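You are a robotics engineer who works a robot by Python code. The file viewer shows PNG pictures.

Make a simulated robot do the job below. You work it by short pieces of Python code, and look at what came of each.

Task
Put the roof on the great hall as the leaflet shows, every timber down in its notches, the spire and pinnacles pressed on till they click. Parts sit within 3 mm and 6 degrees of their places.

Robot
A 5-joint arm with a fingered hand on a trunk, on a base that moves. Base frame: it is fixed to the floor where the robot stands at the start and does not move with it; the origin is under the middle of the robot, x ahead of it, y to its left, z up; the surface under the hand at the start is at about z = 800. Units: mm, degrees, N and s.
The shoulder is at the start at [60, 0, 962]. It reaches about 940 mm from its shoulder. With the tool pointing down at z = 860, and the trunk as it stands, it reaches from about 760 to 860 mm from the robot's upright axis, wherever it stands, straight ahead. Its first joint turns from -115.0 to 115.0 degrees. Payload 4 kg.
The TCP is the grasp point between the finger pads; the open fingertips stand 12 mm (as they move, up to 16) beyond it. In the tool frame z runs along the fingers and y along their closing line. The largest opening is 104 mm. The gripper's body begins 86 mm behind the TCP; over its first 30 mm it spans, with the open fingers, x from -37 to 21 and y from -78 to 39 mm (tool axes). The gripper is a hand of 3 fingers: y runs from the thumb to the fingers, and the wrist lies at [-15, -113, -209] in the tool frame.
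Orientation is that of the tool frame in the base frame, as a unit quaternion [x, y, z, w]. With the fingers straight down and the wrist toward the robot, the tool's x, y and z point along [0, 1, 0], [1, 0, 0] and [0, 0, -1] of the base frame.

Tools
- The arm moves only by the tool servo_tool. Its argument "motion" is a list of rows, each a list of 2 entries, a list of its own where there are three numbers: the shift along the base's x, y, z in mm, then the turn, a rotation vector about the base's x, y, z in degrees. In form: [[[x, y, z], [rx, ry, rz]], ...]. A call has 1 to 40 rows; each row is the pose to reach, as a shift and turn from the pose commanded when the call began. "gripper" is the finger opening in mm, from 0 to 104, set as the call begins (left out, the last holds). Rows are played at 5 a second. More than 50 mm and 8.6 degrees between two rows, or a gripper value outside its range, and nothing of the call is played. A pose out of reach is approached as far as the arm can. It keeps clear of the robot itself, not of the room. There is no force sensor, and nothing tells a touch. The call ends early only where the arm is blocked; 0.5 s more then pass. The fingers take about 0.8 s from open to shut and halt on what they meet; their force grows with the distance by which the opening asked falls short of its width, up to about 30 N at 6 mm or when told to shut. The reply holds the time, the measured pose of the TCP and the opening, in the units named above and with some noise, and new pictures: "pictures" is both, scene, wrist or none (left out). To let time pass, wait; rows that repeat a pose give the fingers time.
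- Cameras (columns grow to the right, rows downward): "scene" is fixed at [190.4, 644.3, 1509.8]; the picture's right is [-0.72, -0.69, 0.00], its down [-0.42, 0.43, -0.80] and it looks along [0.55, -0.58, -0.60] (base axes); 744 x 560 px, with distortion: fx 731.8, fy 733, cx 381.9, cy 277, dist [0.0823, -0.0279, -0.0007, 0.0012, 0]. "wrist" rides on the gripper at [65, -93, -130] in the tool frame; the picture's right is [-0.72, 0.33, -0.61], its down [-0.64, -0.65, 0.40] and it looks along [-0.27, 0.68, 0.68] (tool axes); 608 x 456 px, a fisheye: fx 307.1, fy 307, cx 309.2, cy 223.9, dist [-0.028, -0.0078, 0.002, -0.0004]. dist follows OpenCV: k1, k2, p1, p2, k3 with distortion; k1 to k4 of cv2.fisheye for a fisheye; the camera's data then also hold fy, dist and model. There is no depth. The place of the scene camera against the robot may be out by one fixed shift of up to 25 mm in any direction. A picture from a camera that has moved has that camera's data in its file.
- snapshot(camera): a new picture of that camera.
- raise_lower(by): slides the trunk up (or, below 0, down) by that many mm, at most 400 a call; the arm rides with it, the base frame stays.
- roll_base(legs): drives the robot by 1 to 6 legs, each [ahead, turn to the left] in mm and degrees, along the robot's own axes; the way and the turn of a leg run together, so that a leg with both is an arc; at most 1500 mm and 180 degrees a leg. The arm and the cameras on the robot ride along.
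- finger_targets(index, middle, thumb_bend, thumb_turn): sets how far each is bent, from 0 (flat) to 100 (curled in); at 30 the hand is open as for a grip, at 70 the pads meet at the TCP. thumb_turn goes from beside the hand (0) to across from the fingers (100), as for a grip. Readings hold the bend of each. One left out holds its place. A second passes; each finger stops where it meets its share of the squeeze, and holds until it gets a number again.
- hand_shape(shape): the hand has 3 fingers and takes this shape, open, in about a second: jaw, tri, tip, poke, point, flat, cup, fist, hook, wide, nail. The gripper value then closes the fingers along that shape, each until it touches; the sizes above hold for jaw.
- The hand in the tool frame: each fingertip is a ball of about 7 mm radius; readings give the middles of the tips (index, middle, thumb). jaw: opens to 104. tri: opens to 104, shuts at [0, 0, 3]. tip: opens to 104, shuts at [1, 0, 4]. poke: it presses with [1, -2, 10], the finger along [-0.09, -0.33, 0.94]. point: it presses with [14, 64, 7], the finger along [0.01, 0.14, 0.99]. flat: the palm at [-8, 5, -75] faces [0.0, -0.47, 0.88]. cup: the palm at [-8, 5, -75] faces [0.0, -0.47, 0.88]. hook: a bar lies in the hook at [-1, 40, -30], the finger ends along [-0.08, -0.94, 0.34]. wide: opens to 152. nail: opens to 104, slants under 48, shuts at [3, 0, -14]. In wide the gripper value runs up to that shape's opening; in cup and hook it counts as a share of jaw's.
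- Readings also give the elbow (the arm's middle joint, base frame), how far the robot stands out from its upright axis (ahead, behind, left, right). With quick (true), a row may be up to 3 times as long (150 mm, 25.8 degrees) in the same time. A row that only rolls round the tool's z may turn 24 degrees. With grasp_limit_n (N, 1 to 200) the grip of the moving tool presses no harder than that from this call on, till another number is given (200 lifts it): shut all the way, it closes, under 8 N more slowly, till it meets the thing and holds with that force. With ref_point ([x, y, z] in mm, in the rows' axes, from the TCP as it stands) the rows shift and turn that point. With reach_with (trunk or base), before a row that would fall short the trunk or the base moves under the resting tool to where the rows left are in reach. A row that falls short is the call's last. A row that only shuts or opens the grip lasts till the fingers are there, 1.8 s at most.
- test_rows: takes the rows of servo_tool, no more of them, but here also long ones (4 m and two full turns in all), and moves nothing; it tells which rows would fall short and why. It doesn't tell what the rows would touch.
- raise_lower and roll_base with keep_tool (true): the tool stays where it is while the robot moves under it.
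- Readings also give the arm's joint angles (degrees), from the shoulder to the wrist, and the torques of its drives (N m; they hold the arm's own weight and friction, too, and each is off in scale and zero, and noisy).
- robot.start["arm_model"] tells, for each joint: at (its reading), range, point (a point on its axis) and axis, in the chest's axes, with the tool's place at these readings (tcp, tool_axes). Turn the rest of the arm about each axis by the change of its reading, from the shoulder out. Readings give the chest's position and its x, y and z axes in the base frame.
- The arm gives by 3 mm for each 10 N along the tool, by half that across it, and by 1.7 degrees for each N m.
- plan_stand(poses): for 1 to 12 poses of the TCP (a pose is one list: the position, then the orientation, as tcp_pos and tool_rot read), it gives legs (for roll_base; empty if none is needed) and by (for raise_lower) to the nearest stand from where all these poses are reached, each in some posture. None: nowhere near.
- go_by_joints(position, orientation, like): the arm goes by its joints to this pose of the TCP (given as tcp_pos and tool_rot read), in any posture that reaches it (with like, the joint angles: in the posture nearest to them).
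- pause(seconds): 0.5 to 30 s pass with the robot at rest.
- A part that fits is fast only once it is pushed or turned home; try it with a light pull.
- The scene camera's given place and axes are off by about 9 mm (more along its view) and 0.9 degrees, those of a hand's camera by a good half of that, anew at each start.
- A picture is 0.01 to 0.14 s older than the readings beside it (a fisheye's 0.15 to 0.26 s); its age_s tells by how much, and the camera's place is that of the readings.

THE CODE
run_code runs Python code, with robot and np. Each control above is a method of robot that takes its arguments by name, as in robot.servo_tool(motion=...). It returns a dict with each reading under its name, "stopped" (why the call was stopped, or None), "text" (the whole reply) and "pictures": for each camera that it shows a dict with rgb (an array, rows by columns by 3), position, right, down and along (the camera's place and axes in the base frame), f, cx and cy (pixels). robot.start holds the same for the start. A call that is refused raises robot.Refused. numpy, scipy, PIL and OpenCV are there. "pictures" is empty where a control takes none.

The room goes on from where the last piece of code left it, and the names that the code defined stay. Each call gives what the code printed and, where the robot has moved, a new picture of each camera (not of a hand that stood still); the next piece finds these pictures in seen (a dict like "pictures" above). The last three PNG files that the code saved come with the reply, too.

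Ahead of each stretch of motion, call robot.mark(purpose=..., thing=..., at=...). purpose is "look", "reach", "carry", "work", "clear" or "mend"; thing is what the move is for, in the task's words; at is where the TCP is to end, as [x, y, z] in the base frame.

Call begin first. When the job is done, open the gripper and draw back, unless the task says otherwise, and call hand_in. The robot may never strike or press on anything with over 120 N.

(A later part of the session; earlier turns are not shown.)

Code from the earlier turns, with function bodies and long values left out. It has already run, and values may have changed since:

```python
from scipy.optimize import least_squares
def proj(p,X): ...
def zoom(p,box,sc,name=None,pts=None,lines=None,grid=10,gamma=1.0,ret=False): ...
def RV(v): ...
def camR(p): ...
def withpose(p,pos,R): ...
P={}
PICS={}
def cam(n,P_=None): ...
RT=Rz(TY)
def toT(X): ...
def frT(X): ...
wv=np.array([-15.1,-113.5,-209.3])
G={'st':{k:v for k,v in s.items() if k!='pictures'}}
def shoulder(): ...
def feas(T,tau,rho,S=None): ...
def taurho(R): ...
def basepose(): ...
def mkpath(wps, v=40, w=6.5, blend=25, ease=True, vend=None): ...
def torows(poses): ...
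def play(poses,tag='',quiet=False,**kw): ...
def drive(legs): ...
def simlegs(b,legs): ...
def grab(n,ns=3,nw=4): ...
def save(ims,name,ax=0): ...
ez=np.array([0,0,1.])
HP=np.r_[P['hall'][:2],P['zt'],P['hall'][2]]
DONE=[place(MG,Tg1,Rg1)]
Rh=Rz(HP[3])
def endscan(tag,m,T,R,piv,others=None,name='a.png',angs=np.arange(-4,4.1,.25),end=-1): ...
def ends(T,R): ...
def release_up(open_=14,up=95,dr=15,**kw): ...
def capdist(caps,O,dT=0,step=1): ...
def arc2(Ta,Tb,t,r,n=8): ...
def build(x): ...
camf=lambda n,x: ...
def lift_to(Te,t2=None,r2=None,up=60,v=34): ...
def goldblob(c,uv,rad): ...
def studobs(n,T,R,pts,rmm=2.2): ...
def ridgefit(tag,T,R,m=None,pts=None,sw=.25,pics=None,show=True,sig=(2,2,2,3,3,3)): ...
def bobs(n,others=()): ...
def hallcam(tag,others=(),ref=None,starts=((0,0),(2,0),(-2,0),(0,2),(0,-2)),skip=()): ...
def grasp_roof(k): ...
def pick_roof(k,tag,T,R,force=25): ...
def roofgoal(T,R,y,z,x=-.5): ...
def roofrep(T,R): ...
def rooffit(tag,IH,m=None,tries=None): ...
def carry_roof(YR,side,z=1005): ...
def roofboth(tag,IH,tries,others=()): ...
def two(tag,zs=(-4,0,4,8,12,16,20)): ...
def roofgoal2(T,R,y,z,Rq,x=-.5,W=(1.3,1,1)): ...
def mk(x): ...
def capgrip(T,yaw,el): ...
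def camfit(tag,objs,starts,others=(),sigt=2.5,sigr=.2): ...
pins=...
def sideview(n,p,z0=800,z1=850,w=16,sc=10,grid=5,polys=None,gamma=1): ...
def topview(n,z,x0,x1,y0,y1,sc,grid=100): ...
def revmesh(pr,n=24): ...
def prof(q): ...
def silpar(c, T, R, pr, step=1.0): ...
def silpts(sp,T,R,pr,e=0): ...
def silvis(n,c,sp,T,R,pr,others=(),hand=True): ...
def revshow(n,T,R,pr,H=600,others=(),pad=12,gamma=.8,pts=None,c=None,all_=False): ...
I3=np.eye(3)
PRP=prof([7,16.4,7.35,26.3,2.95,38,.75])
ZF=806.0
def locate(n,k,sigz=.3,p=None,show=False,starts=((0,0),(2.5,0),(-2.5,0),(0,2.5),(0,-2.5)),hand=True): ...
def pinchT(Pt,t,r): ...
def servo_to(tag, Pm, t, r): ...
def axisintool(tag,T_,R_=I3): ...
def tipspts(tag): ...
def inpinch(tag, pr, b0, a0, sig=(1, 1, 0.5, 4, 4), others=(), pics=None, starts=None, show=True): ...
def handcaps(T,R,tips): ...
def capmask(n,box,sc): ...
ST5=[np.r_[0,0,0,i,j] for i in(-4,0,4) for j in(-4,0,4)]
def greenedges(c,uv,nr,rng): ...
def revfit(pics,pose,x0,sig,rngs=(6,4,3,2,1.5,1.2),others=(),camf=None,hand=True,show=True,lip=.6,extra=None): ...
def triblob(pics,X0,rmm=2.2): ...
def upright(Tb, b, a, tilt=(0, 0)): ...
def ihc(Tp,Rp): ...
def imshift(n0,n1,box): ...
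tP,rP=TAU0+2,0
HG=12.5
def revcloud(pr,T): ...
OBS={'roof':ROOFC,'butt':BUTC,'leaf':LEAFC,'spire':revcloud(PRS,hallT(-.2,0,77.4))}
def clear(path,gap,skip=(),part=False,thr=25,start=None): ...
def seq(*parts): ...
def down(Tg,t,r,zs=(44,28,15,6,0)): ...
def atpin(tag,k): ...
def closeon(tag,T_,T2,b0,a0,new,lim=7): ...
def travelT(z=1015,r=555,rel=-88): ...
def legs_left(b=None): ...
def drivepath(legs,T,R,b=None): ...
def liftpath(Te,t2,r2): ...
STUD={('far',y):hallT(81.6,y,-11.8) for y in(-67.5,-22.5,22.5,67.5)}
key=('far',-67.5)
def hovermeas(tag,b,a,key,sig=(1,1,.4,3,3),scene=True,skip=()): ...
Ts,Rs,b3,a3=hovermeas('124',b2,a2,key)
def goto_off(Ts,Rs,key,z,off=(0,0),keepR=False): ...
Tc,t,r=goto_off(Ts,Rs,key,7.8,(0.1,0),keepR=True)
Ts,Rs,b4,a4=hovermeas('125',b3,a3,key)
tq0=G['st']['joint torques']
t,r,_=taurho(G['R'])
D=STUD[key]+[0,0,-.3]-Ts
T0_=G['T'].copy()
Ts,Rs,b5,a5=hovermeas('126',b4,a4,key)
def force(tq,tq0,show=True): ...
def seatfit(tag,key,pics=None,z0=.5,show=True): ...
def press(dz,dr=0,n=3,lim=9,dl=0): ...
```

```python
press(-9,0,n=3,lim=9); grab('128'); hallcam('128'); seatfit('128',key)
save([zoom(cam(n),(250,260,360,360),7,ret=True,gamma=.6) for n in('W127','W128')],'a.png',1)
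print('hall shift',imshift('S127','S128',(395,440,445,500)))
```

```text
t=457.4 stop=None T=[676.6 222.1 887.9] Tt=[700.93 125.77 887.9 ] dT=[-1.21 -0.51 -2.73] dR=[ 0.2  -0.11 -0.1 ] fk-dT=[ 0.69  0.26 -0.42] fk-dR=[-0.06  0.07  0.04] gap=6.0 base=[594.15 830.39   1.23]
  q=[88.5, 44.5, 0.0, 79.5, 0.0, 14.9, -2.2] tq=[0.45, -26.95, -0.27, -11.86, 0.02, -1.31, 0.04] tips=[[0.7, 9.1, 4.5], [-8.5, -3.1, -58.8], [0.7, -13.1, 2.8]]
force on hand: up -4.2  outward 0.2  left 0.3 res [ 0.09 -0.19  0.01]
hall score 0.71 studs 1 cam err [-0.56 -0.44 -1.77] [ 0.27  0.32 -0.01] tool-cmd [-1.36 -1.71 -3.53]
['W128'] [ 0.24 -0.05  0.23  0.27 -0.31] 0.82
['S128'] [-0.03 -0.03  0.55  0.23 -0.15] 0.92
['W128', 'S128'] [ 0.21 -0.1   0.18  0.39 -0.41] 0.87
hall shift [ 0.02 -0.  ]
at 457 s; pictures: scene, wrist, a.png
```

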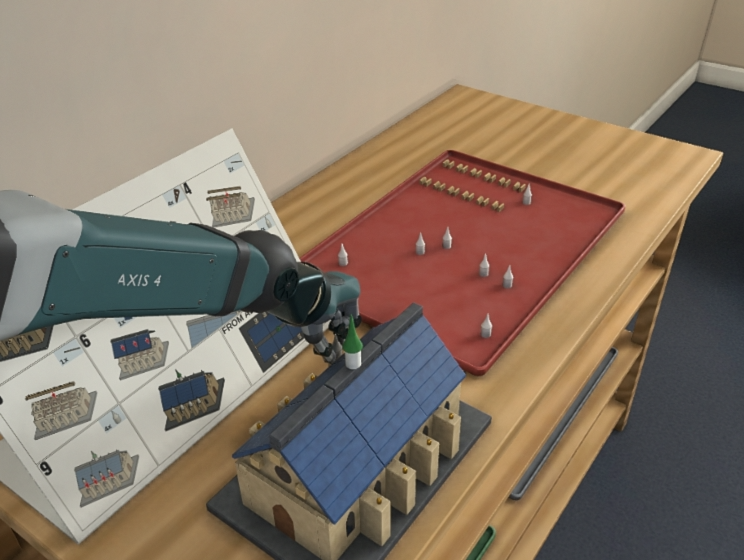

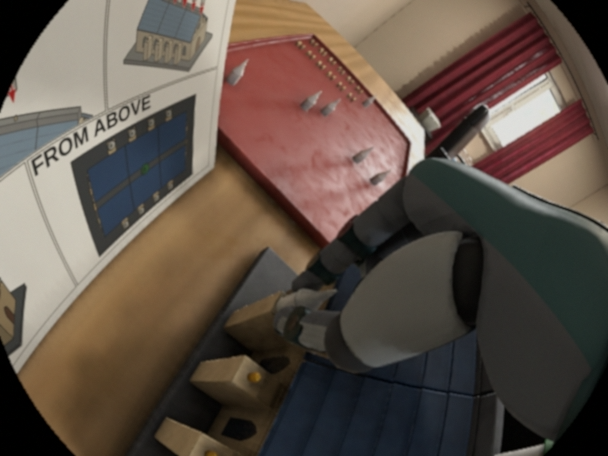

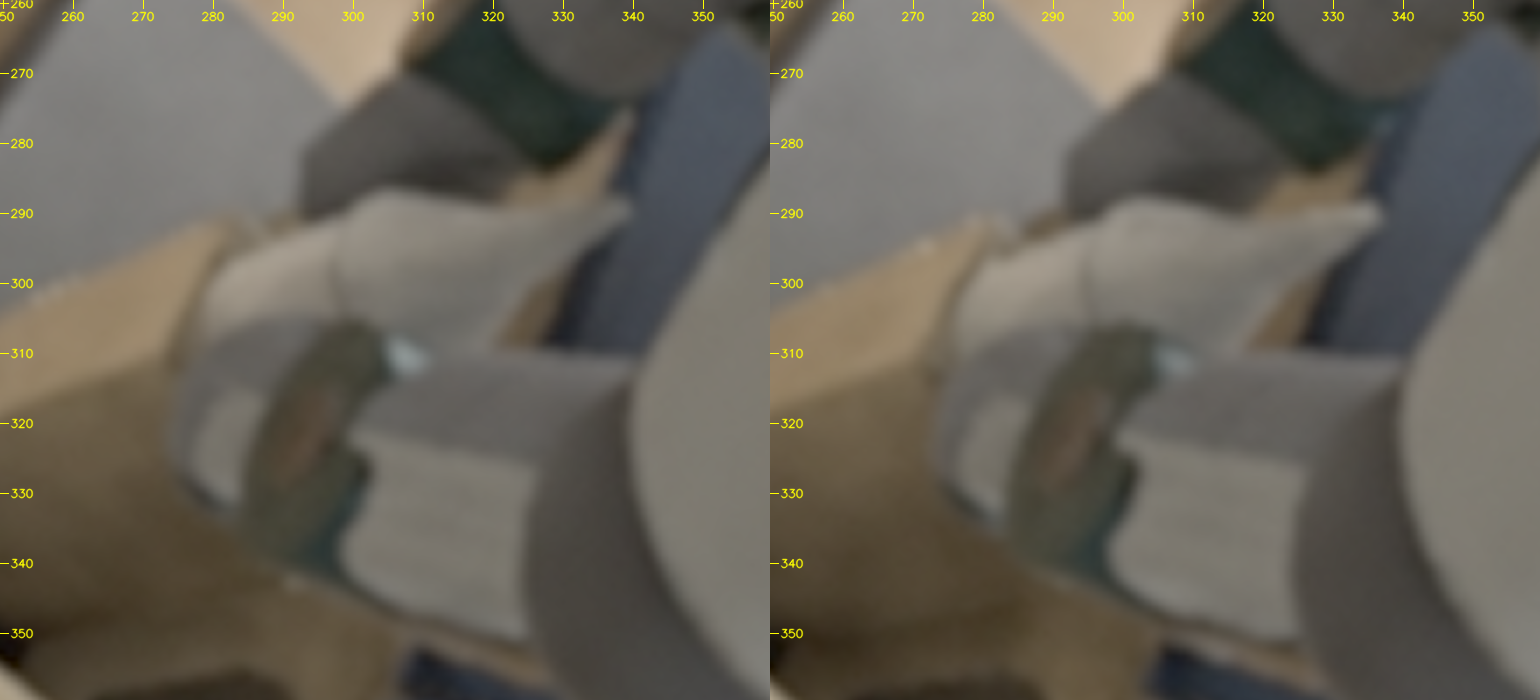

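```python
def legs_back(k,az=-18.5,ul=167,b=None):
    b=basepose() if b is None else b; q=toT(np.r_[pins[k],0]); vb=q[1]-(q[0]-ul)*np.tan(np.radians(az))-60
    d1=-(b[0]-532)/np.cos(np.radians(b[2])); e=simlegs(b,[[d1,0]]); t=90-b[2]
    ch=(e[0]-ul)/np.cos(np.radians(b[2]+t/2)); d2=-ch*np.radians(t/2)/np.sin(np.radians(t/2)); e=simlegs(b,[[d1,0],[d2,t]])
    return [[d1,0],[d2,t],[vb-e[1],0]]
def relpath(Te,t2=None,r2=None):
    T0_=G['T'].copy(); t,r,_=taurho(G['R'])
    return seq([(T0_,G['R']),(T0_+[0,0,2],G['R']),(T0_+[0,0,12],G['R']),(T0_+[0,0,32],G['R'])],lambda:mkpath([(T0_+[0,0,60],t,r),(Te,tP if t2 is None else t2,rP if r2 is None else r2)],v=36,blend=20,ease=False)+[])
def pickpath(k,t=None,r=None,via=()):
    t=tP if t is None else t; r=rP if r is None else r; Tg=pinchT(np.r_[pins[k],ZF+HG],t,r)
    return seq(lambda:mkpath([(v_,t,r) for v_ in via]+[(Tg+[0,0,88],t,r),(Tg+[0,0,63],t,r)],v=38,blend=18,ease=False),down(Tg,t,r))
OBS['p%s%g'%key]=revcloud(PRP,STUD[key])
PP=relpath(travelT(rel=-86,z=1020)); clear(PP,25); o=robot.test_rows(motion=torows(PP)); print(o['text'][:30],len(PP))
L=legs_back('F'); print(L,simlegs(basepose(),L)); DP=drivepath(L,*PP[-1]); _=clear(DP,25,start=PP[-1],thr=60)
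def basegap(L,b=None):
    b=basepose() if b is None else b; ps=[]; cur=b.copy()
    for d,t in L: ps+=[simlegs(cur,[[d*f,t*f]]) for f in np.linspace(0,1,20)]; cur=ps[-1]
    ps=np.array(ps); dd=np.hypot(np.maximum(528-ps[:,0],0),np.maximum(ps[:,1]-460,0)); print('axis to table',dd.min().round(1))
basegap(L)
```

```text
{'roof': (5.0, 'th1', [702.0, 126.0, 893.0]), 'butt': (10.8, 'th1', [702.0, 126.0, 891.0]), 'spire': (20.4, 'wrist', [702.0, 126.0, 891.0]), 'pfar-67.5': (3.7, 'md2', [702.0, 126.0, 891.0])}
every row is in reach
fingerti 10
[[np.float64(-62.16471562010696), 0], [np.float64(-577.9091348356015), np.float64(88.77032555720338)], [np.float64(-380.12119332542244), 0]] [167.    76.02  90.  ]
{'roof': (49.3, 'th1', [643.0, 278.0, 1020.0]), 'spire': (55.4, 'md3', [643.0, 278.0, 1020.0])}
axis to table 360.4
at 457 s; pictures: scene, wrist
```

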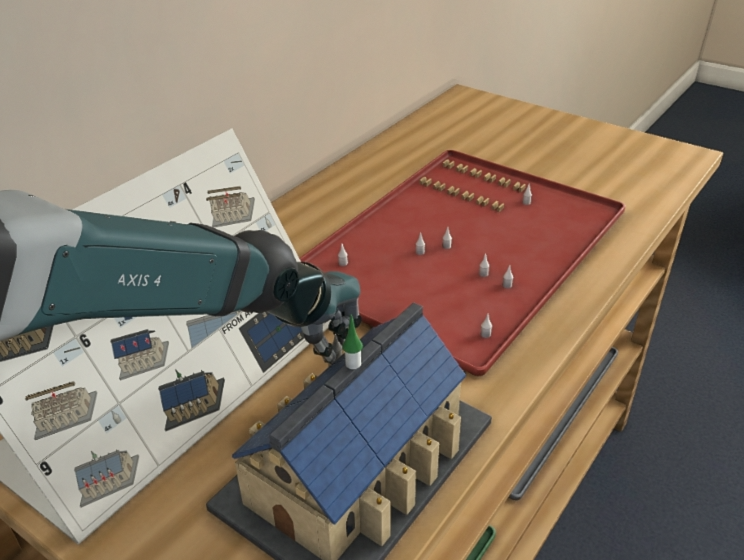

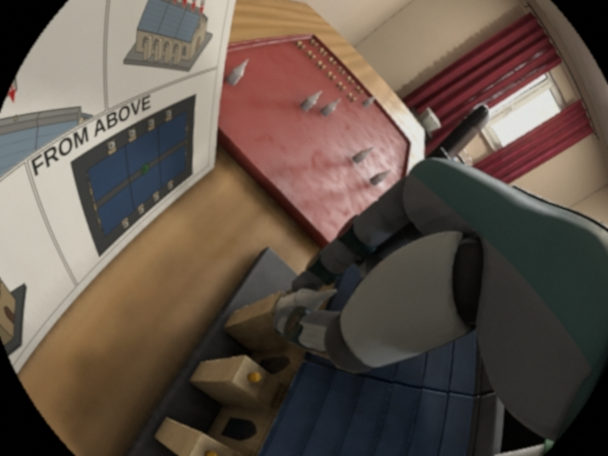

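```python
def relpath(Te,t2=None,r2=None):
    T0_=G['T'].copy(); t,r,_=taurho(G['R'])
    return seq([(T0_,G['R']),(T0_+[0,0,2],G['R']),(T0_+[0,0,12],G['R']),(T0_+[0,0,30],G['R'])],lambda:mkpath([(T0_+[0,0,60],t,r),(Te,tP if t2 is None else t2,rP if r2 is None else r2)],v=40,blend=20))
PP=relpath(travelT(rel=-86,z=1020)); robot.mark(purpose='clear',thing='pinnacle',at=PP[-1][0].tolist())
play(PP,gripper=26,quiet=True); grab('129'); hallcam('129'); seatfit('129',key)
save([revshow('W129',STUD[key],Rh,PRP,H=700,pad=40,gamma=.65),revshow('S129',STUD[key],Rh,PRP,H=700,pad=20)],'a.png',1)
if not G['st']['stopped']:
    robot.mark(purpose='reach',thing='pinnacle',at=[*pins['F'],822]); L=legs_back('F'); drive(L); grab('130')
    print(locate('W130','F',hand=False),pins['F'])
    PP=pickpath('F'); clear(PP,26); o=robot.test_rows(motion=torows(PP)); print(o['text'][:200],len(PP))
```

```text
hall score 0.7 studs 3 cam err [ 0.28 -0.16  0.22] [-0.28  0.27 -0.03] tool-cmd [ 0.01 -2.3  -1.69]
['W129'] [ 0.11 -0.03  0.89  0.28  0.19] 0.66
['S129'] [-0.08 -0.07  0.49  0.42 -0.18] 0.89
['W129', 'S129'] [ 0.04 -0.15  0.38  0.77  0.01] 0.76
t=468.0 stop=None T=[ 689.5  265.5 1019.4] Tt=[ 719.74  166.96 1019.4 ] dT=[0. 0. 0.] dR=[-0.02  0.07  0.06] fk-dT=[ 1.12  1.9  -1.33] fk-dR=[ 0.02 -0.07 -0.06] gap=28.7 base=[165.8   73.94  89.6 ]
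  q=[87.6, 12.0, 0.0, 107.5, 0.0, 21.3, 0.2] tq=[0.22, -15.04, -0.39, -10.49, 0.03, -0.77, 0.04] tips=[[0.1, 19.6, 4.1], [-9.6, -4.2, -47.5], [0.1, -21.0, 2.8]]
(array([876.65,  18.93, 806.  ]), 0.485558257397416) [877.93  22.36]
{'F': (3.9, 'th1', [874.0, -101.0, 825.0])}
every row is in reach
fingertips at the last pose, as now bent (base frame): [[899.0, 19.0, 818.0], [872.0, 15.0, 868.0], [859.0, 27.0, 818.0]] 15
at 468 s; pictures: scene, wrist, a.png
```

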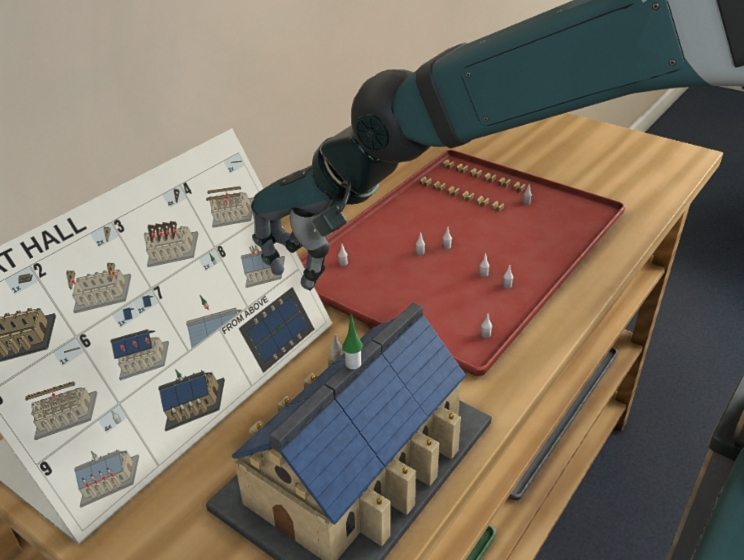

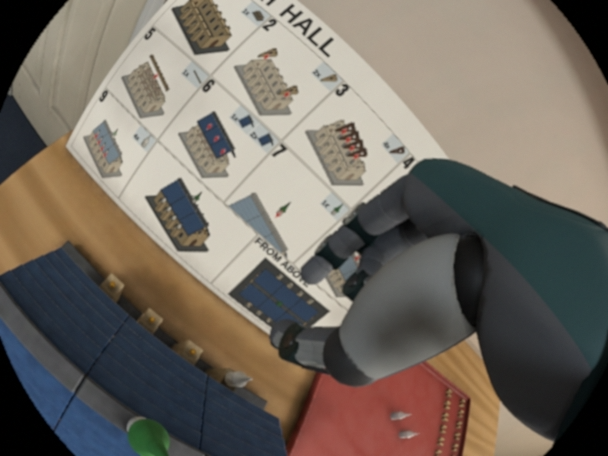

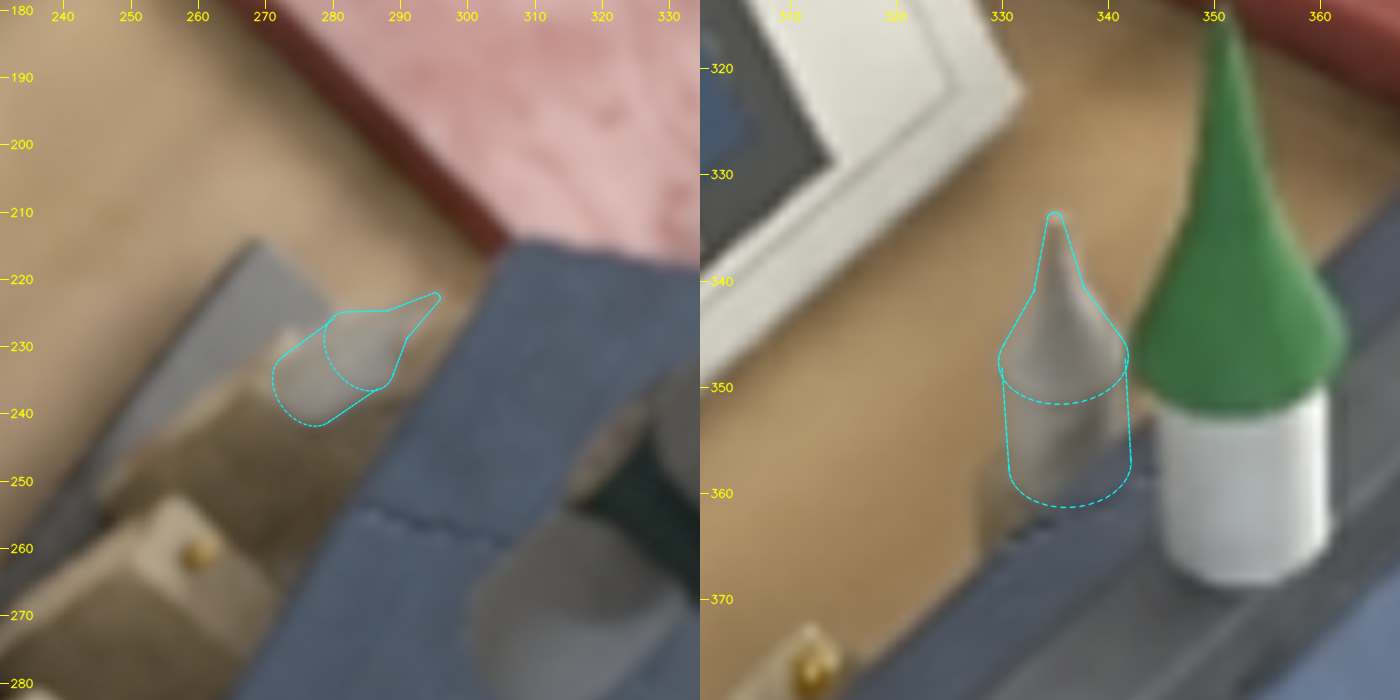

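```python
def pickhover(k,t=None,r=None,via=(),z=26):
    t=tP if t is None else t; r=rP if r is None else r; Tg=pinchT(np.r_[pins[k],ZF+HG],t,r)
    return seq(lambda:mkpath([(v_,t,r) for v_ in via]+[(Tg+[0,0,78],t,r),(Tg+[0,0,z],t,r)],v=38,blend=18))
def descend(tag,T_,new,k):
    t,r,_=taurho(G['R']); Tg=servo_to(tag,T_+[0,0,HG],t,r); D=Tg-G['T']; T0_=G['T'].copy(); print('shift',D)
    play([(T0_+D*[a,a,f],feas(T0_+D*[a,a,f],t,r)) for a,f in((.8,.25),(1,.6),(1,.87),(1,1))]); grab(new); return atpin(new,k)
PP=pickhover('F'); clear(PP,26); play(PP); grab('131'); T_,T2,b0,a0=atpin('131','F')
```

```text
{'F': (10.1, 'th1', [874.0, -101.0, 848.0])}
t=470.7 stop=None T=[879.   23.  848.5] Tt=[873.65 -99.56 848.5 ] dT=[-0.77  1.01  0.53] dR=[0.2  0.03 0.05] fk-dT=[ 1.77  0.64 -1.77] fk-dR=[-0.14 -0.02 -0.04] gap=28.7 base=[166.16  74.3   89.6 ]
  q=[109.0, 55.7, 0.0, 65.0, 0.0, 20.3, 0.1] tq=[0.7, -26.96, -0.32, -10.2, 0.02, -0.82, -0.02] tips=[[0.1, 19.6, 4.1], [-9.6, -4.2, -47.5], [0.1, -21.0, 2.8]]
[874.53  25.51 805.72] 0.73 [877.61  22.28 805.99] 0.9
axis at pinch [ 2.02 -2.99] grip height 38.51 up in tool [ 0.    0.03 -1.  ] base [ 1.98 -6.26 41.89]
at 471 s; pictures: scene, wrist, a.png
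```

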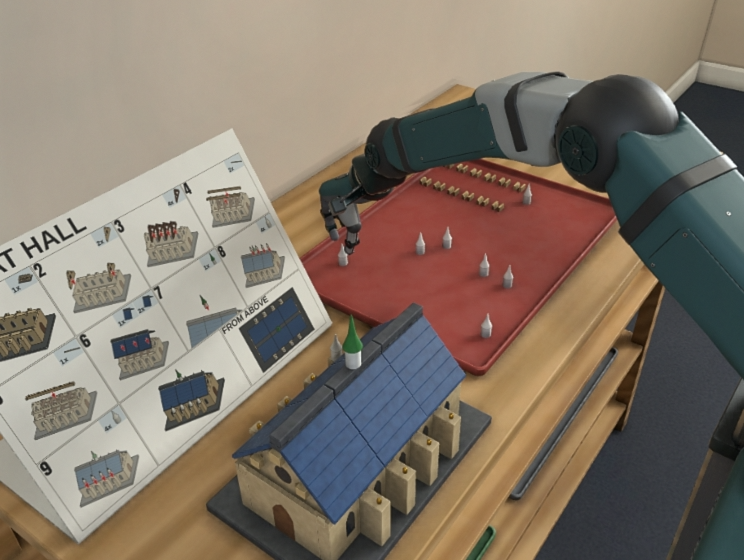

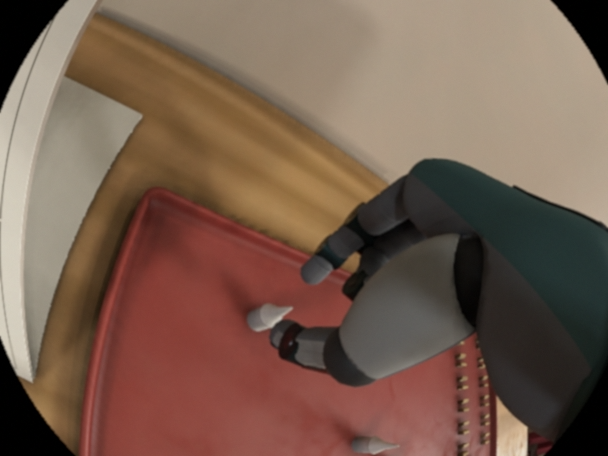

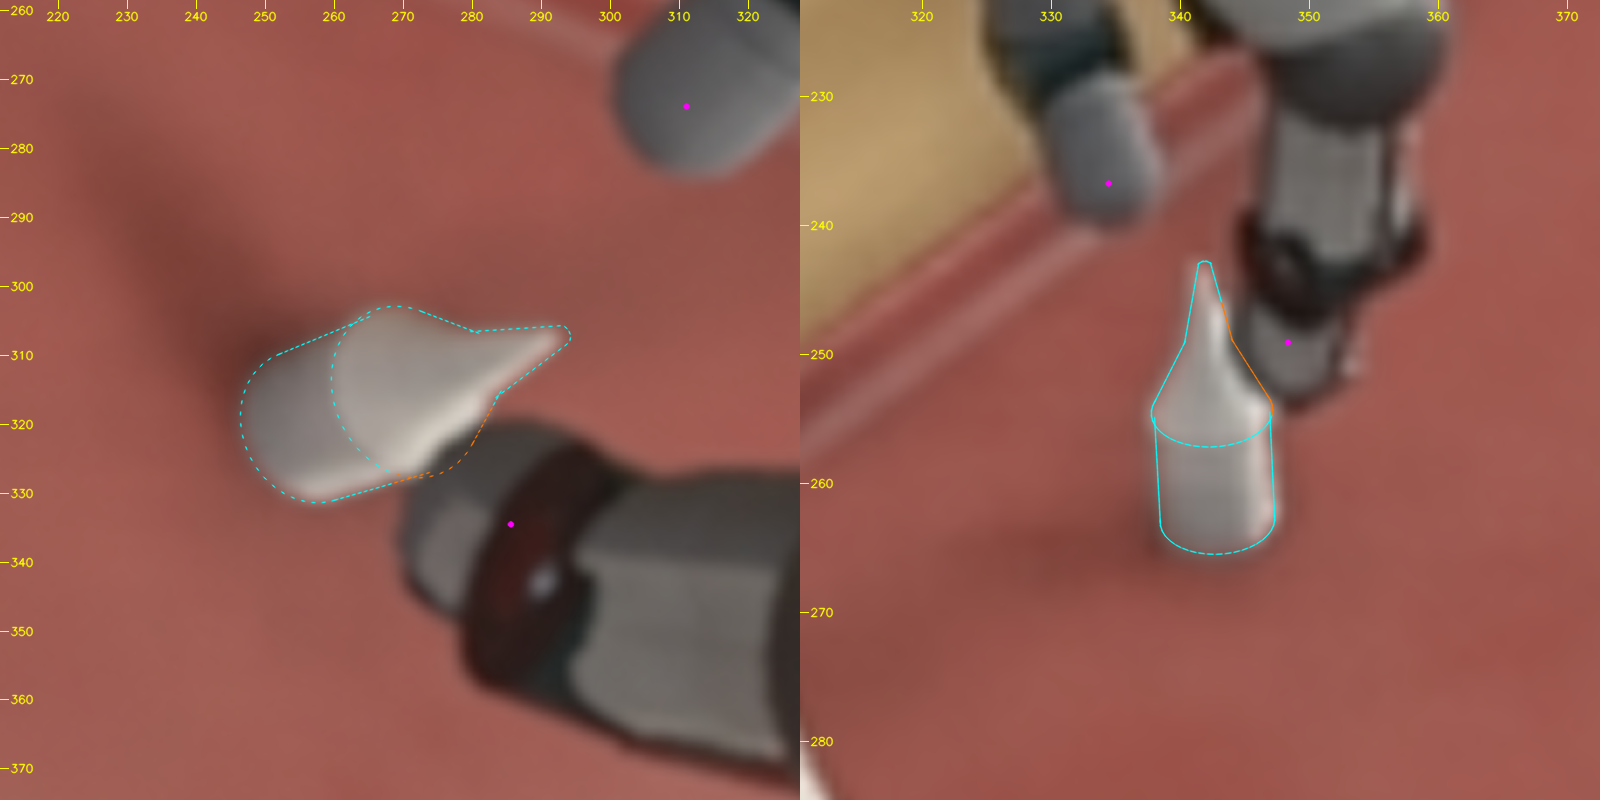

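```python
grab('132',ns=0); print(imshift('W131','W132',(240,295,290,335)),PICS['W132'].get('age_s'),PICS['W132']['r'].get('t'))
for n in('W131','W132'):
    print(n,'F free depth',locate(n,'F',sigz=8,p=T_),'E',locate(n,'E',hand=False))
def campins(tag,ks,sig=(4,4,4,.2,.2,.2)):
    w='W'+tag; P['e_t'+w][:]=0; P['e_r'+w][:]=0; base=cam(w); Rb=camR(base); obs=[]
    for k in ks:
        Tk,sc=locate(w,k,hand=False); 
        if sc>.55:
            for h in(5,30): obs.append((np.r_[pins[k],ZF+h],proj(base,(Tk+[0,0,h])[None])[0]))
    o=least_squares(lambda x:np.r_[np.concatenate([(proj(withpose(base,base['position']+x[:3],RV(x[3:])@Rb),X[None])[0]-q)/.4 for X,q in obs]),x/np.array(sig)],np.zeros(6)); print(len(obs)//2,'cam err',o.x,o.fun[:-6].round(1)); return o.x
x=campins('132','FE')
save([revshow('W132',locate('W132','E',hand=False)[0],I3,PRP,H=600,pad=15,all_=True),revshow('W132',locate('W132','F',sigz=8,p=T_)[0],I3,PRP,H=600,pad=15,all_=True)],'a.png',1)
```

```text
[0.   0.01] 0.198 None
W131 F free depth (array([876.5 ,  23.18, 800.89]), 0.888046449479063) E (array([808.07, -77.27, 805.88]), 0.8263447338206846)
W132 F free depth (array([876.5 ,  23.17, 800.88]), 0.8745005837708452) E (array([808.09, -77.31, 805.88]), 0.8314060497808848)
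2 cam err [ 1.55 -0.82  4.05 -0.09 -0.05 -0.09] [ 0.8 -0.5 -0.6  0.1  1.   0.3 -0.9  0.2]
at 471 s; pictures: a.png
```

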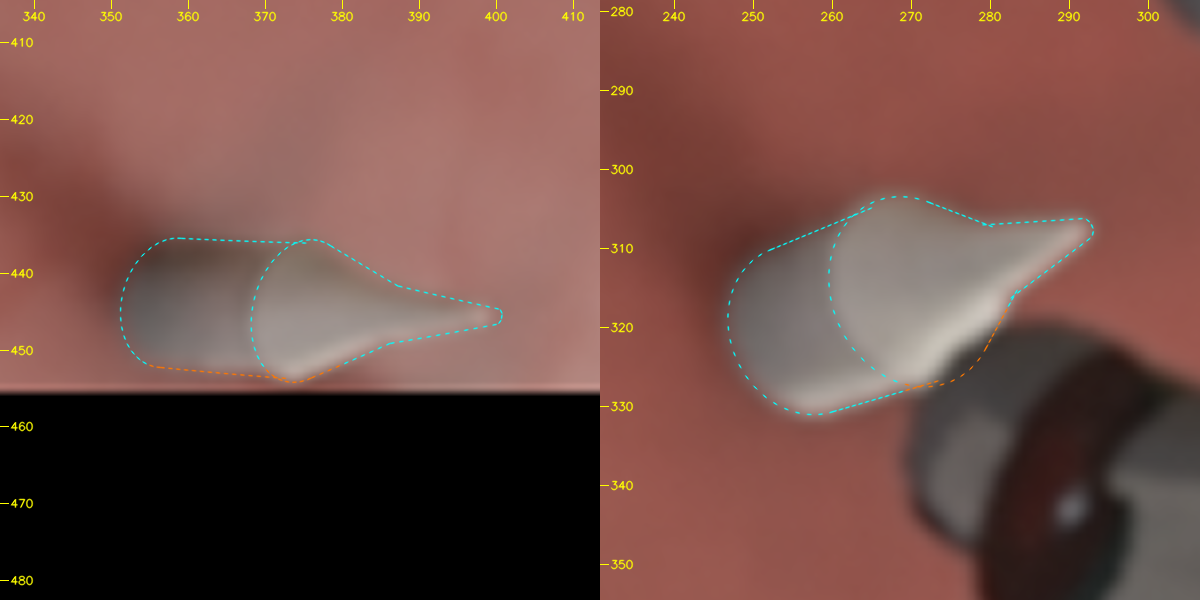

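```python
def descend(tag,T_,new,k):
    t,r,_=taurho(G['R']); Tg=servo_to(tag,T_+[0,0,HG],t,r); Tg[2]=pinchT(np.r_[T_[:2],ZF+HG],t,r)[2]; D=Tg-G['T']; T0_=G['T'].copy(); print('shift',D)
    play([(T0_+D*[a,a,f],feas(T0_+D*[a,a,f],t,r)) for a,f in((.8,.3),(1,.7),(1,.93),(1,.99),(1,1))]); grab(new); return atpin(new,k)
PC=np.array([.3,-1.5,3.4])
T_=np.array([876.4,23.1,ZF]); T_,T2,b0,a0=descend('131',T_,'133','F'); print(locate('W133','F',sigz=8,p=T_))
```

```text
shift [ -1.21  -0.03 -26.02]
t=471.7 stop=None T=[878.5  21.6 821.9] Tt=[ 872.96 -100.87  821.9 ] dT=[-0.06 -0.36 -0.05] dR=[ 0.12 -0.05  0.02] fk-dT=[ 1.    2.38 -1.28] fk-dR=[ 0.01  0.04 -0.02] gap=28.7 base=[165.96  74.33  89.6 ]
  q=[109.0, 57.9, 0.0, 65.4, 0.0, 17.7, 0.2] tq=[0.29, -26.63, -0.3, -10.2, 0.07, -0.85, 0.03] tips=[[0.1, 19.6, 4.1], [-9.6, -4.2, -47.5], [0.1, -21.0, 2.8]]
[877.78  24.89 805.69] 0.8 [877.65  22.26 805.97] 0.78
axis at pinch [ 0.85 -0.02] grip height 11.98 up in tool [ 0.    0.04 -1.  ] base [ 1.12 -1.94 15.37]
(array([878.63,  23.85, 804.06]), 0.8399076511493481)
at 472 s; pictures: scene, wrist, a.png
```

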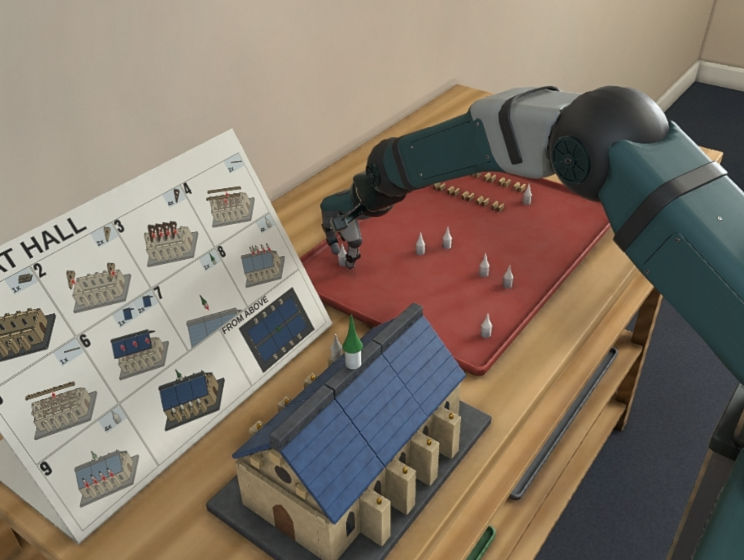

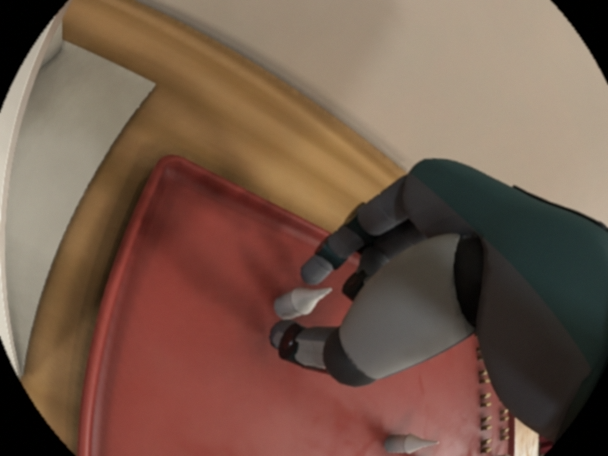

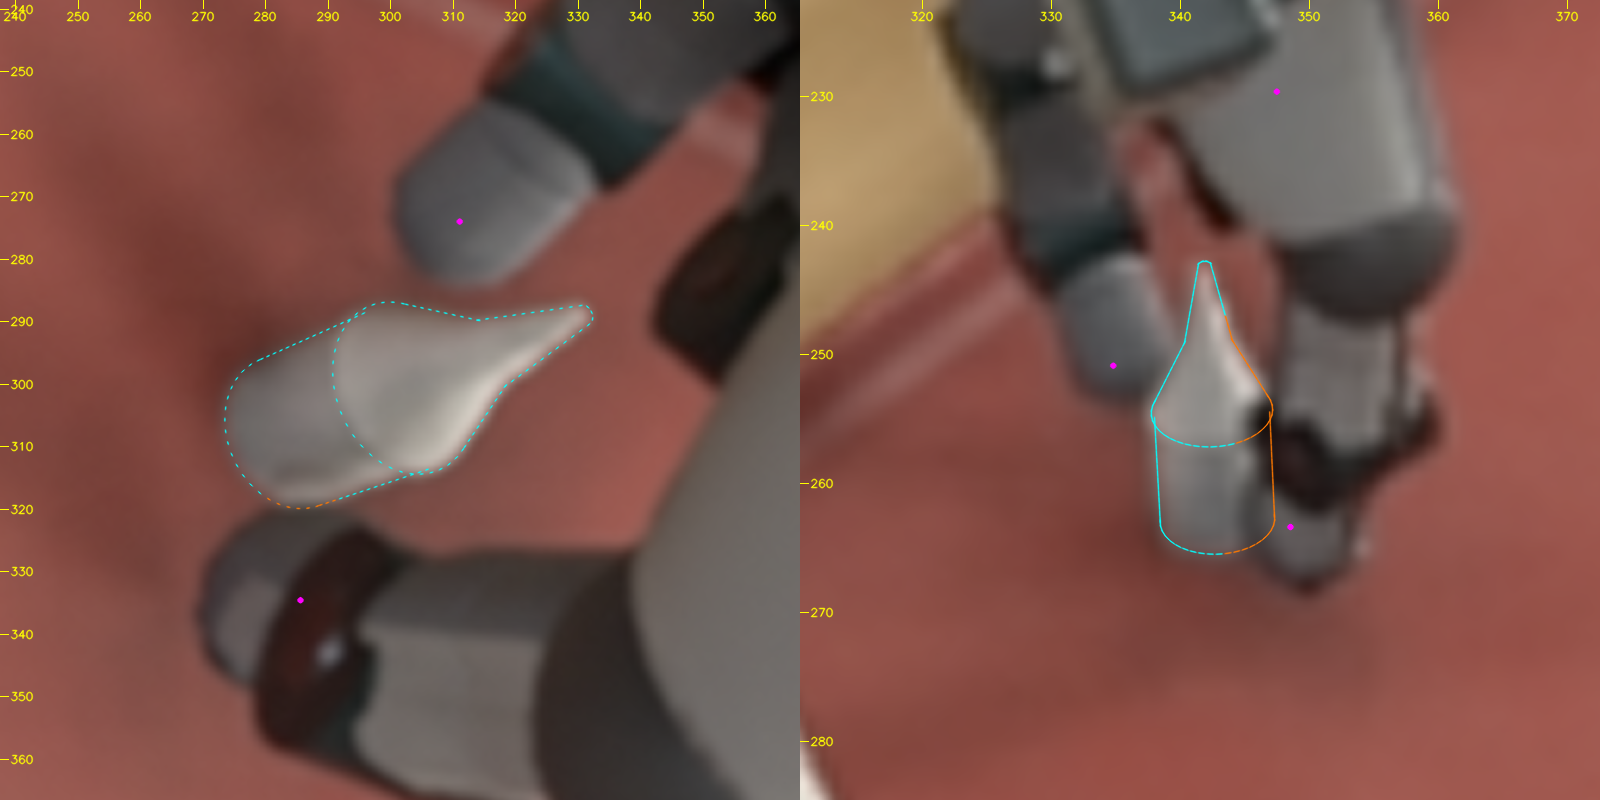

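```python
def closeon(tag,T_,T2,b0,a0,new,lim=7,corr=None):
    t,r,_=taurho(G['R']); Tc=G['T']+(G['R']@np.array(corr,float) if corr is not None else 0); eps=T2-T_
    play([(Tc,feas(Tc,t,r))]*(1 if corr is None else 2),gripper=0,grasp_limit_n=lim); grab(new); P['e_tW'+new][:]=eps
    h=(PC[2]-b0[2])/a0[2]; b00=PC-a0*h; Ts,Rs,b,a=inpinch(new,PRP,b00,a0,starts=ST5[::4],sig=(1,1,.7,4,4))
    save([revshow('W'+new,Ts,Rs,PRP,H=800,pad=25,pts=tipspts(new),all_=True),revshow('S'+new,Ts,Rs,PRP,H=800,pad=15,pts=tipspts(new),all_=True)],'a.png',1); return Ts,Rs,b,a
Ts,Rs,b1,a1=closeon('133',T_,T2,b0+[0,0,.8],a0,'134')
del OBS['F']; PP=liftpath(travelT(rel=-86,z=1020),tP,rP); clear(PP,12,part=True,thr=40); o=robot.test_rows(motion=torows(PP)); print(o['text'][:30],len(PP))
```

```text
t=473.0 stop=None T=[878.4  21.7 822. ] Tt=[ 872.87 -100.76  822.  ] dT=[-0.16 -0.26  0.05] dR=[ 0.12 -0.05  0.02] fk-dT=[ 1.1   2.29 -1.39] fk-dR=[ 0.01  0.04 -0.02] gap=10.8 base=[165.96  74.33  89.6 ]
  q=[109.0, 57.9, 0.0, 65.4, 0.0, 17.7, 0.2] tq=[0.54, -26.22, -0.38, -10.14, 0.03, -0.78, 0.0] tips=[[1.2, 9.0, 3.5], [-9.4, -3.2, -49.3], [-0.5, -15.2, 3.8]]
score 0.85 base [876.26  21.59 805.11] tilt (table) [ 0.25 -0.53]
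axis at pinch [-0.16 -1.06] grip height 13.01 up in tool [-0.01  0.04 -1.  ] base [ 0.2  -3.11 16.4 ]
{'leaf': (36.0, 'ix1', [816.0, 1.0, 935.0])}
every row is in reach
fingerti 14
at 473 s; pictures: scene, wrist, a.png
```

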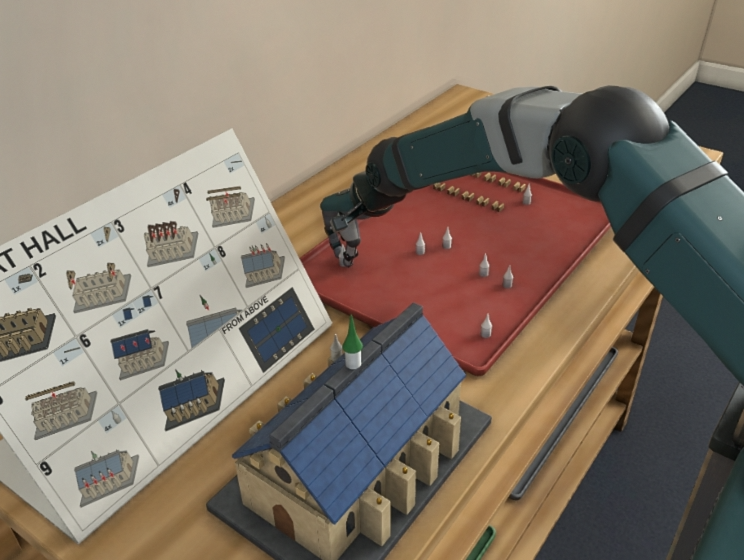

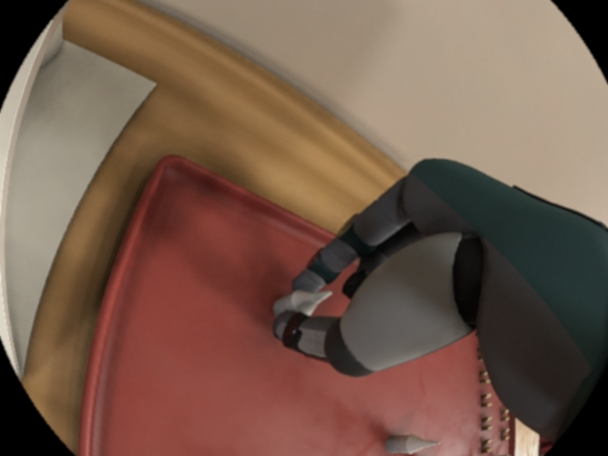

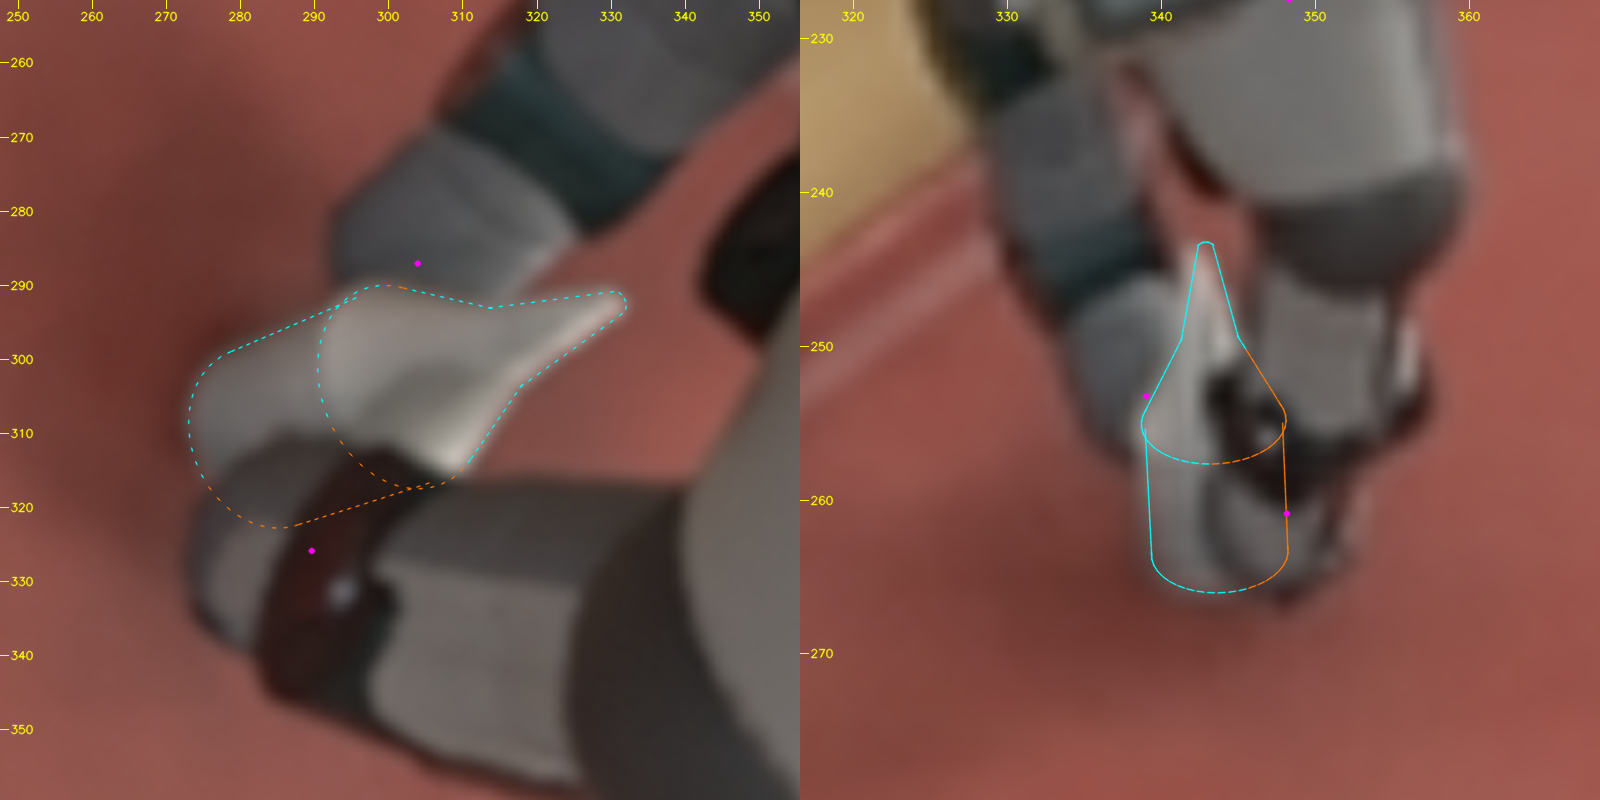

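```python
def liftpath(Te,t2,r2,via=()):
    T0_=G['T'].copy(); t,r,_=taurho(G['R'])
    return seq([(T0_+[0,0,5],G['R']),(T0_+[0,0,16],G['R'])],lambda:mkpath([(T0_+[0,0,62],t,r)]+[(v_,t2,r2) for v_ in via]+[(Te,t2,r2)],v=38,blend=22))
key=('far',-22.5); robot.mark(purpose='carry',thing='pinnacle',at=(STUD[key]+[0,0,16]).tolist())
PP=liftpath(travelT(rel=-86,z=1020),tP,rP,via=[frT([790,0,960])]); clear(PP,12,part=True,thr=60)
play(PP); grab('135'); Ts,Rs,b2,a2=inpinch('135',PRP,b1,a1,starts=ST5[::4],sig=(1,1,.3,4,4))
ok=np.linalg.norm((b2-b1)[:2])<2.5
if ok:
    L=legs_left(); basegap(L); clear(drivepath(L,G['T'],G['R']),12,part=True,thr=60)
    drive(L); grab('136'); hallcam('136')
    Ts,Rs,b2,a2=inpinch('136',PRP,b2,a2,starts=ST5[::4],sig=(1,1,.3,4,4)); print('in hall',Rh.T@(Ts-HP[:3]))
    save([revshow('W136',Ts,Rs,PRP,H=700,pad=25,all_=True,gamma=.65),revshow('S136',Ts,Rs,PRP,H=700,pad=20,all_=True)],'a.png',1)
```

```text
{'leaf': (57.8, 'cam', [873.0, -101.0, 824.0])}
t=476.3 stop=None T=[ 689.9  268.2 1019.4] Tt=[ 720.51  169.57 1019.4 ] dT=[ 0.08  0.39 -0.6 ] dR=[ 0.23 -0.01  0.03] fk-dT=[ 1.04  1.62 -0.65] fk-dR=[-0.03 -0.04 -0.1 ] gap=10.9 base=[165.86  74.34  89.6 ]
  q=[87.4, 12.1, 0.0, 107.2, 0.0, 21.6, 0.3] tq=[-0.09, -14.74, -0.37, -10.8, 0.05, -0.69, 0.06] tips=[[1.2, 9.0, 3.5], [-9.3, -2.7, -58.2], [-0.3, -14.9, 2.2]]
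score 0.71 base [ 688.21  269.15 1003.19] tilt (table) [ 0.71 -1.02]
axis at pinch [-0.15 -0.26] grip height 12.92 up in tool [-0.01  0.05 -1.  ] base [ 0.32 -2.36 16.3 ]
axis to table 354.9
{'spire': (41.8, 'md3', [631.0, 262.0, 1020.0]), 'roof': (40.2, 'part', [631.0, 262.0, 1020.0])}
t=483.6 stop=None T=[ 650.7  349.  1019.2] Tt=[ 692.94  255.04 1019.2 ] dT=[0. 0. 0.] dR=[ 0.01  0.08 -0.01] fk-dT=[-0.62  0.39  0.28] fk-dR=[-0.01 -0.08  0.01] gap=7.5 base=[599.06 811.42  -0.76]
  q=[87.4, 12.1, 0.0, 107.3, 0.0, 21.6, 0.4] tq=[0.24, -15.17, -0.35, -10.49, 0.03, -0.77, 0.04] tips=[[1.2, 9.0, 3.5], [-8.6, -1.7, -59.3], [0.0, -14.6, 3.0]]
hall score 0.62 studs 4 cam err [-1.54  0.3  -0.37] [ 0.14 -0.37  0.1 ] tool-cmd [-2.01 -0.29 -0.98]
score 0.79 base [ 649.45  350.1  1002.04] tilt (table) [-2.88 -3.99]
axis at pinch [-0.04  0.72] grip height 12.81 up in tool [-0.04  0.1  -0.99] base [ 0.78 -2.1  16.13]
in hall [ 73.37  63.35 117.83]
at 484 s; pictures: scene, wrist, a.png
```

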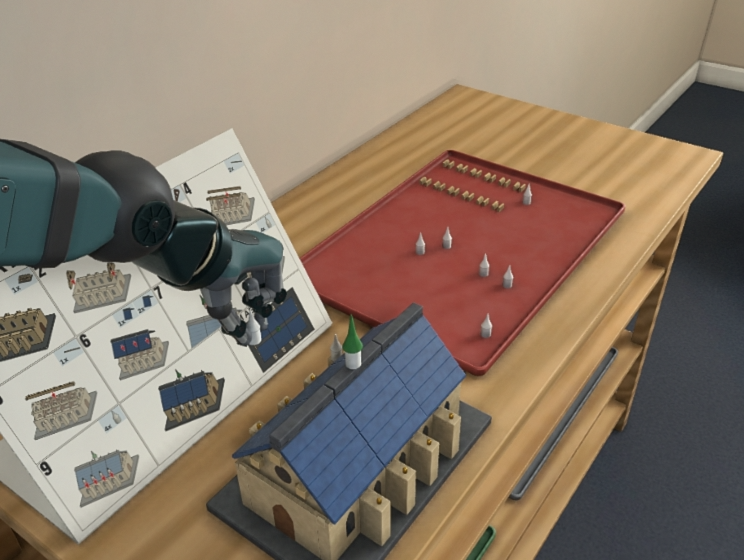

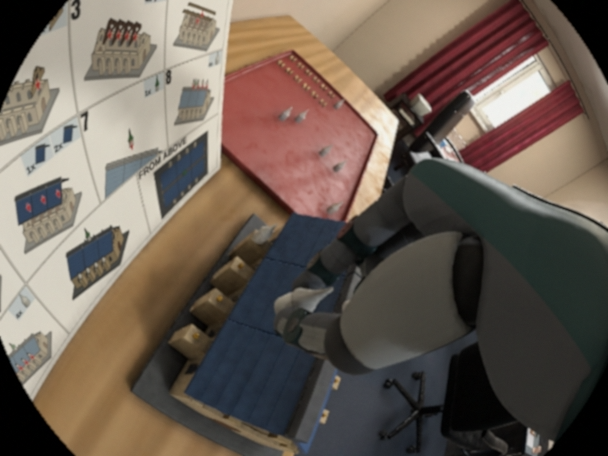

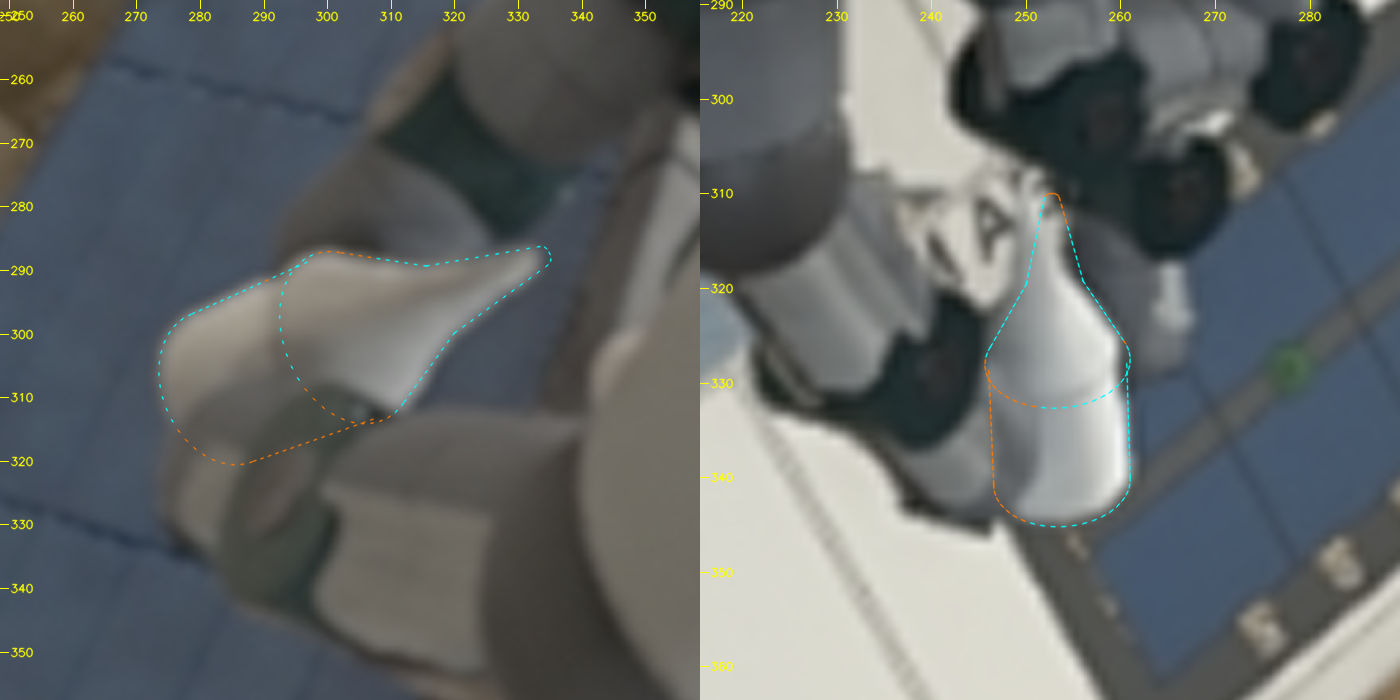

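```python
def hoverpath(key,Ts,Rs,z=10.5,via=()):
    bc,ac=ihc(Ts,Rs); sg=1 if key[0]=='far' else -1; Te,te,re=upright(STUD[key]+Rh@[.6*sg,0,z],bc,ac); print('hover',toT(Te),te,re)
    PP=seq(lambda:mkpath([(v_,te,re) for v_ in via]+[(Te+[0,0,66],te,re),(Te+[0,0,38],te,re)],v=36,blend=20,ease=False),down(Te,te,re,(20,8,2,0)))
    clear(PP,9,part=True); clear([(Te-Rh@[.6*sg,0,z+1],PP[-1][1])],9,start=PP[-1]); o=robot.test_rows(motion=torows(PP)); print(o['text'][:30],len(PP)); return PP
Ts,Rs,b2,a2=inpinch('136',PRP,b2,a1,sig=(1,1,.4,1,1),pics=['W136','S136'])
PP=hoverpath(key,Ts,Rs); PP=[(G['T']+(PP[0][0]-G['T'])*.35,feas(G['T']+(PP[0][0]-G['T'])*.35,*taurho(G['R'])[:2]))]+PP
play(PP); grab('137'); tq0=G['st']['joint torques']
Ts,Rs,b3,a3=hovermeas('137',b2,a2,key,sig=(1,1,.4,1.5,1.5))
```

```text
score 0.79 base [ 649.52  350.08 1002.64] tilt (table) [-1.38 -1.59]
axis at pinch [0.39 0.21] grip height 12.15 up in tool [-0.01  0.06 -1.  ] base [ 0.85 -2.04 15.53]
hover [702.03 169.74 899.47] 40.5573284870943 -1.7938094709502224
{'roof': (6.9, 'part', [702.0, 170.0, 899.0]), 'butt': (8.0, 'part', [702.0, 170.0, 899.0]), 'pfar-67.5': (18.5, 'ix2', [702.0, 170.0, 899.0])}
{'roof': (4.9, 'th1', [701.0, 170.0, 888.0]), 'butt': (4.3, 'th1', [701.0, 170.0, 888.0]), 'pfar-67.5': (15.7, 'ix2', [701.0, 170.0, 888.0])}
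every row is in reach
fingerti 8
t=485.7 stop=None T=[669.6 267.  899.2] Tt=[700.24 171.21 899.2 ] dT=[-1.98  1.21 -0.27] dR=[-0.14 -0.01 -0.16] fk-dT=[ 0.97 -0.21 -0.28] fk-dR=[ 0.22 -0.04  0.  ] gap=7.5 base=[599.04 811.32  -0.8 ]
  q=[86.7, 34.0, 0.0, 96.4, 0.0, 9.1, -1.7] tq=[0.22, -21.39, -0.36, -9.28, 0.0, -0.87, 0.03] tips=[[1.2, 9.0, 3.5], [-8.6, -1.7, -59.3], [0.0, -14.6, 3.0]]
hall score 0.69 studs 1 cam err [-0.68 -0.72  0.5 ] [-0.16  0.48 -0.05] tool-cmd [-2.01 -0.59  0.39]
score 0.82 base [669.65 266.23 884.38] tilt (table) [ 0.86 -0.29]
axis at pinch [0.21 0.07] grip height 11.98 up in tool [-0.01  0.07 -1.  ] base [ 0.65 -2.25 15.35]
  W only: off stud [ 0.2  -0.01 11.97]
score 0.78 base [669.65 266.27 884.42] tilt (table) [ 0.99 -0.15]
axis at pinch [0.25 0.01] grip height 11.93 up in tool [-0.01  0.07 -1.  ] base [ 0.66 -2.29 15.31]
  both: off stud [ 0.21  0.03 12.02]
[(5, [-0.0, 0.31]), (6, [-2.62, 1.2])]
at 486 s; pictures: scene, wrist, a.png
```

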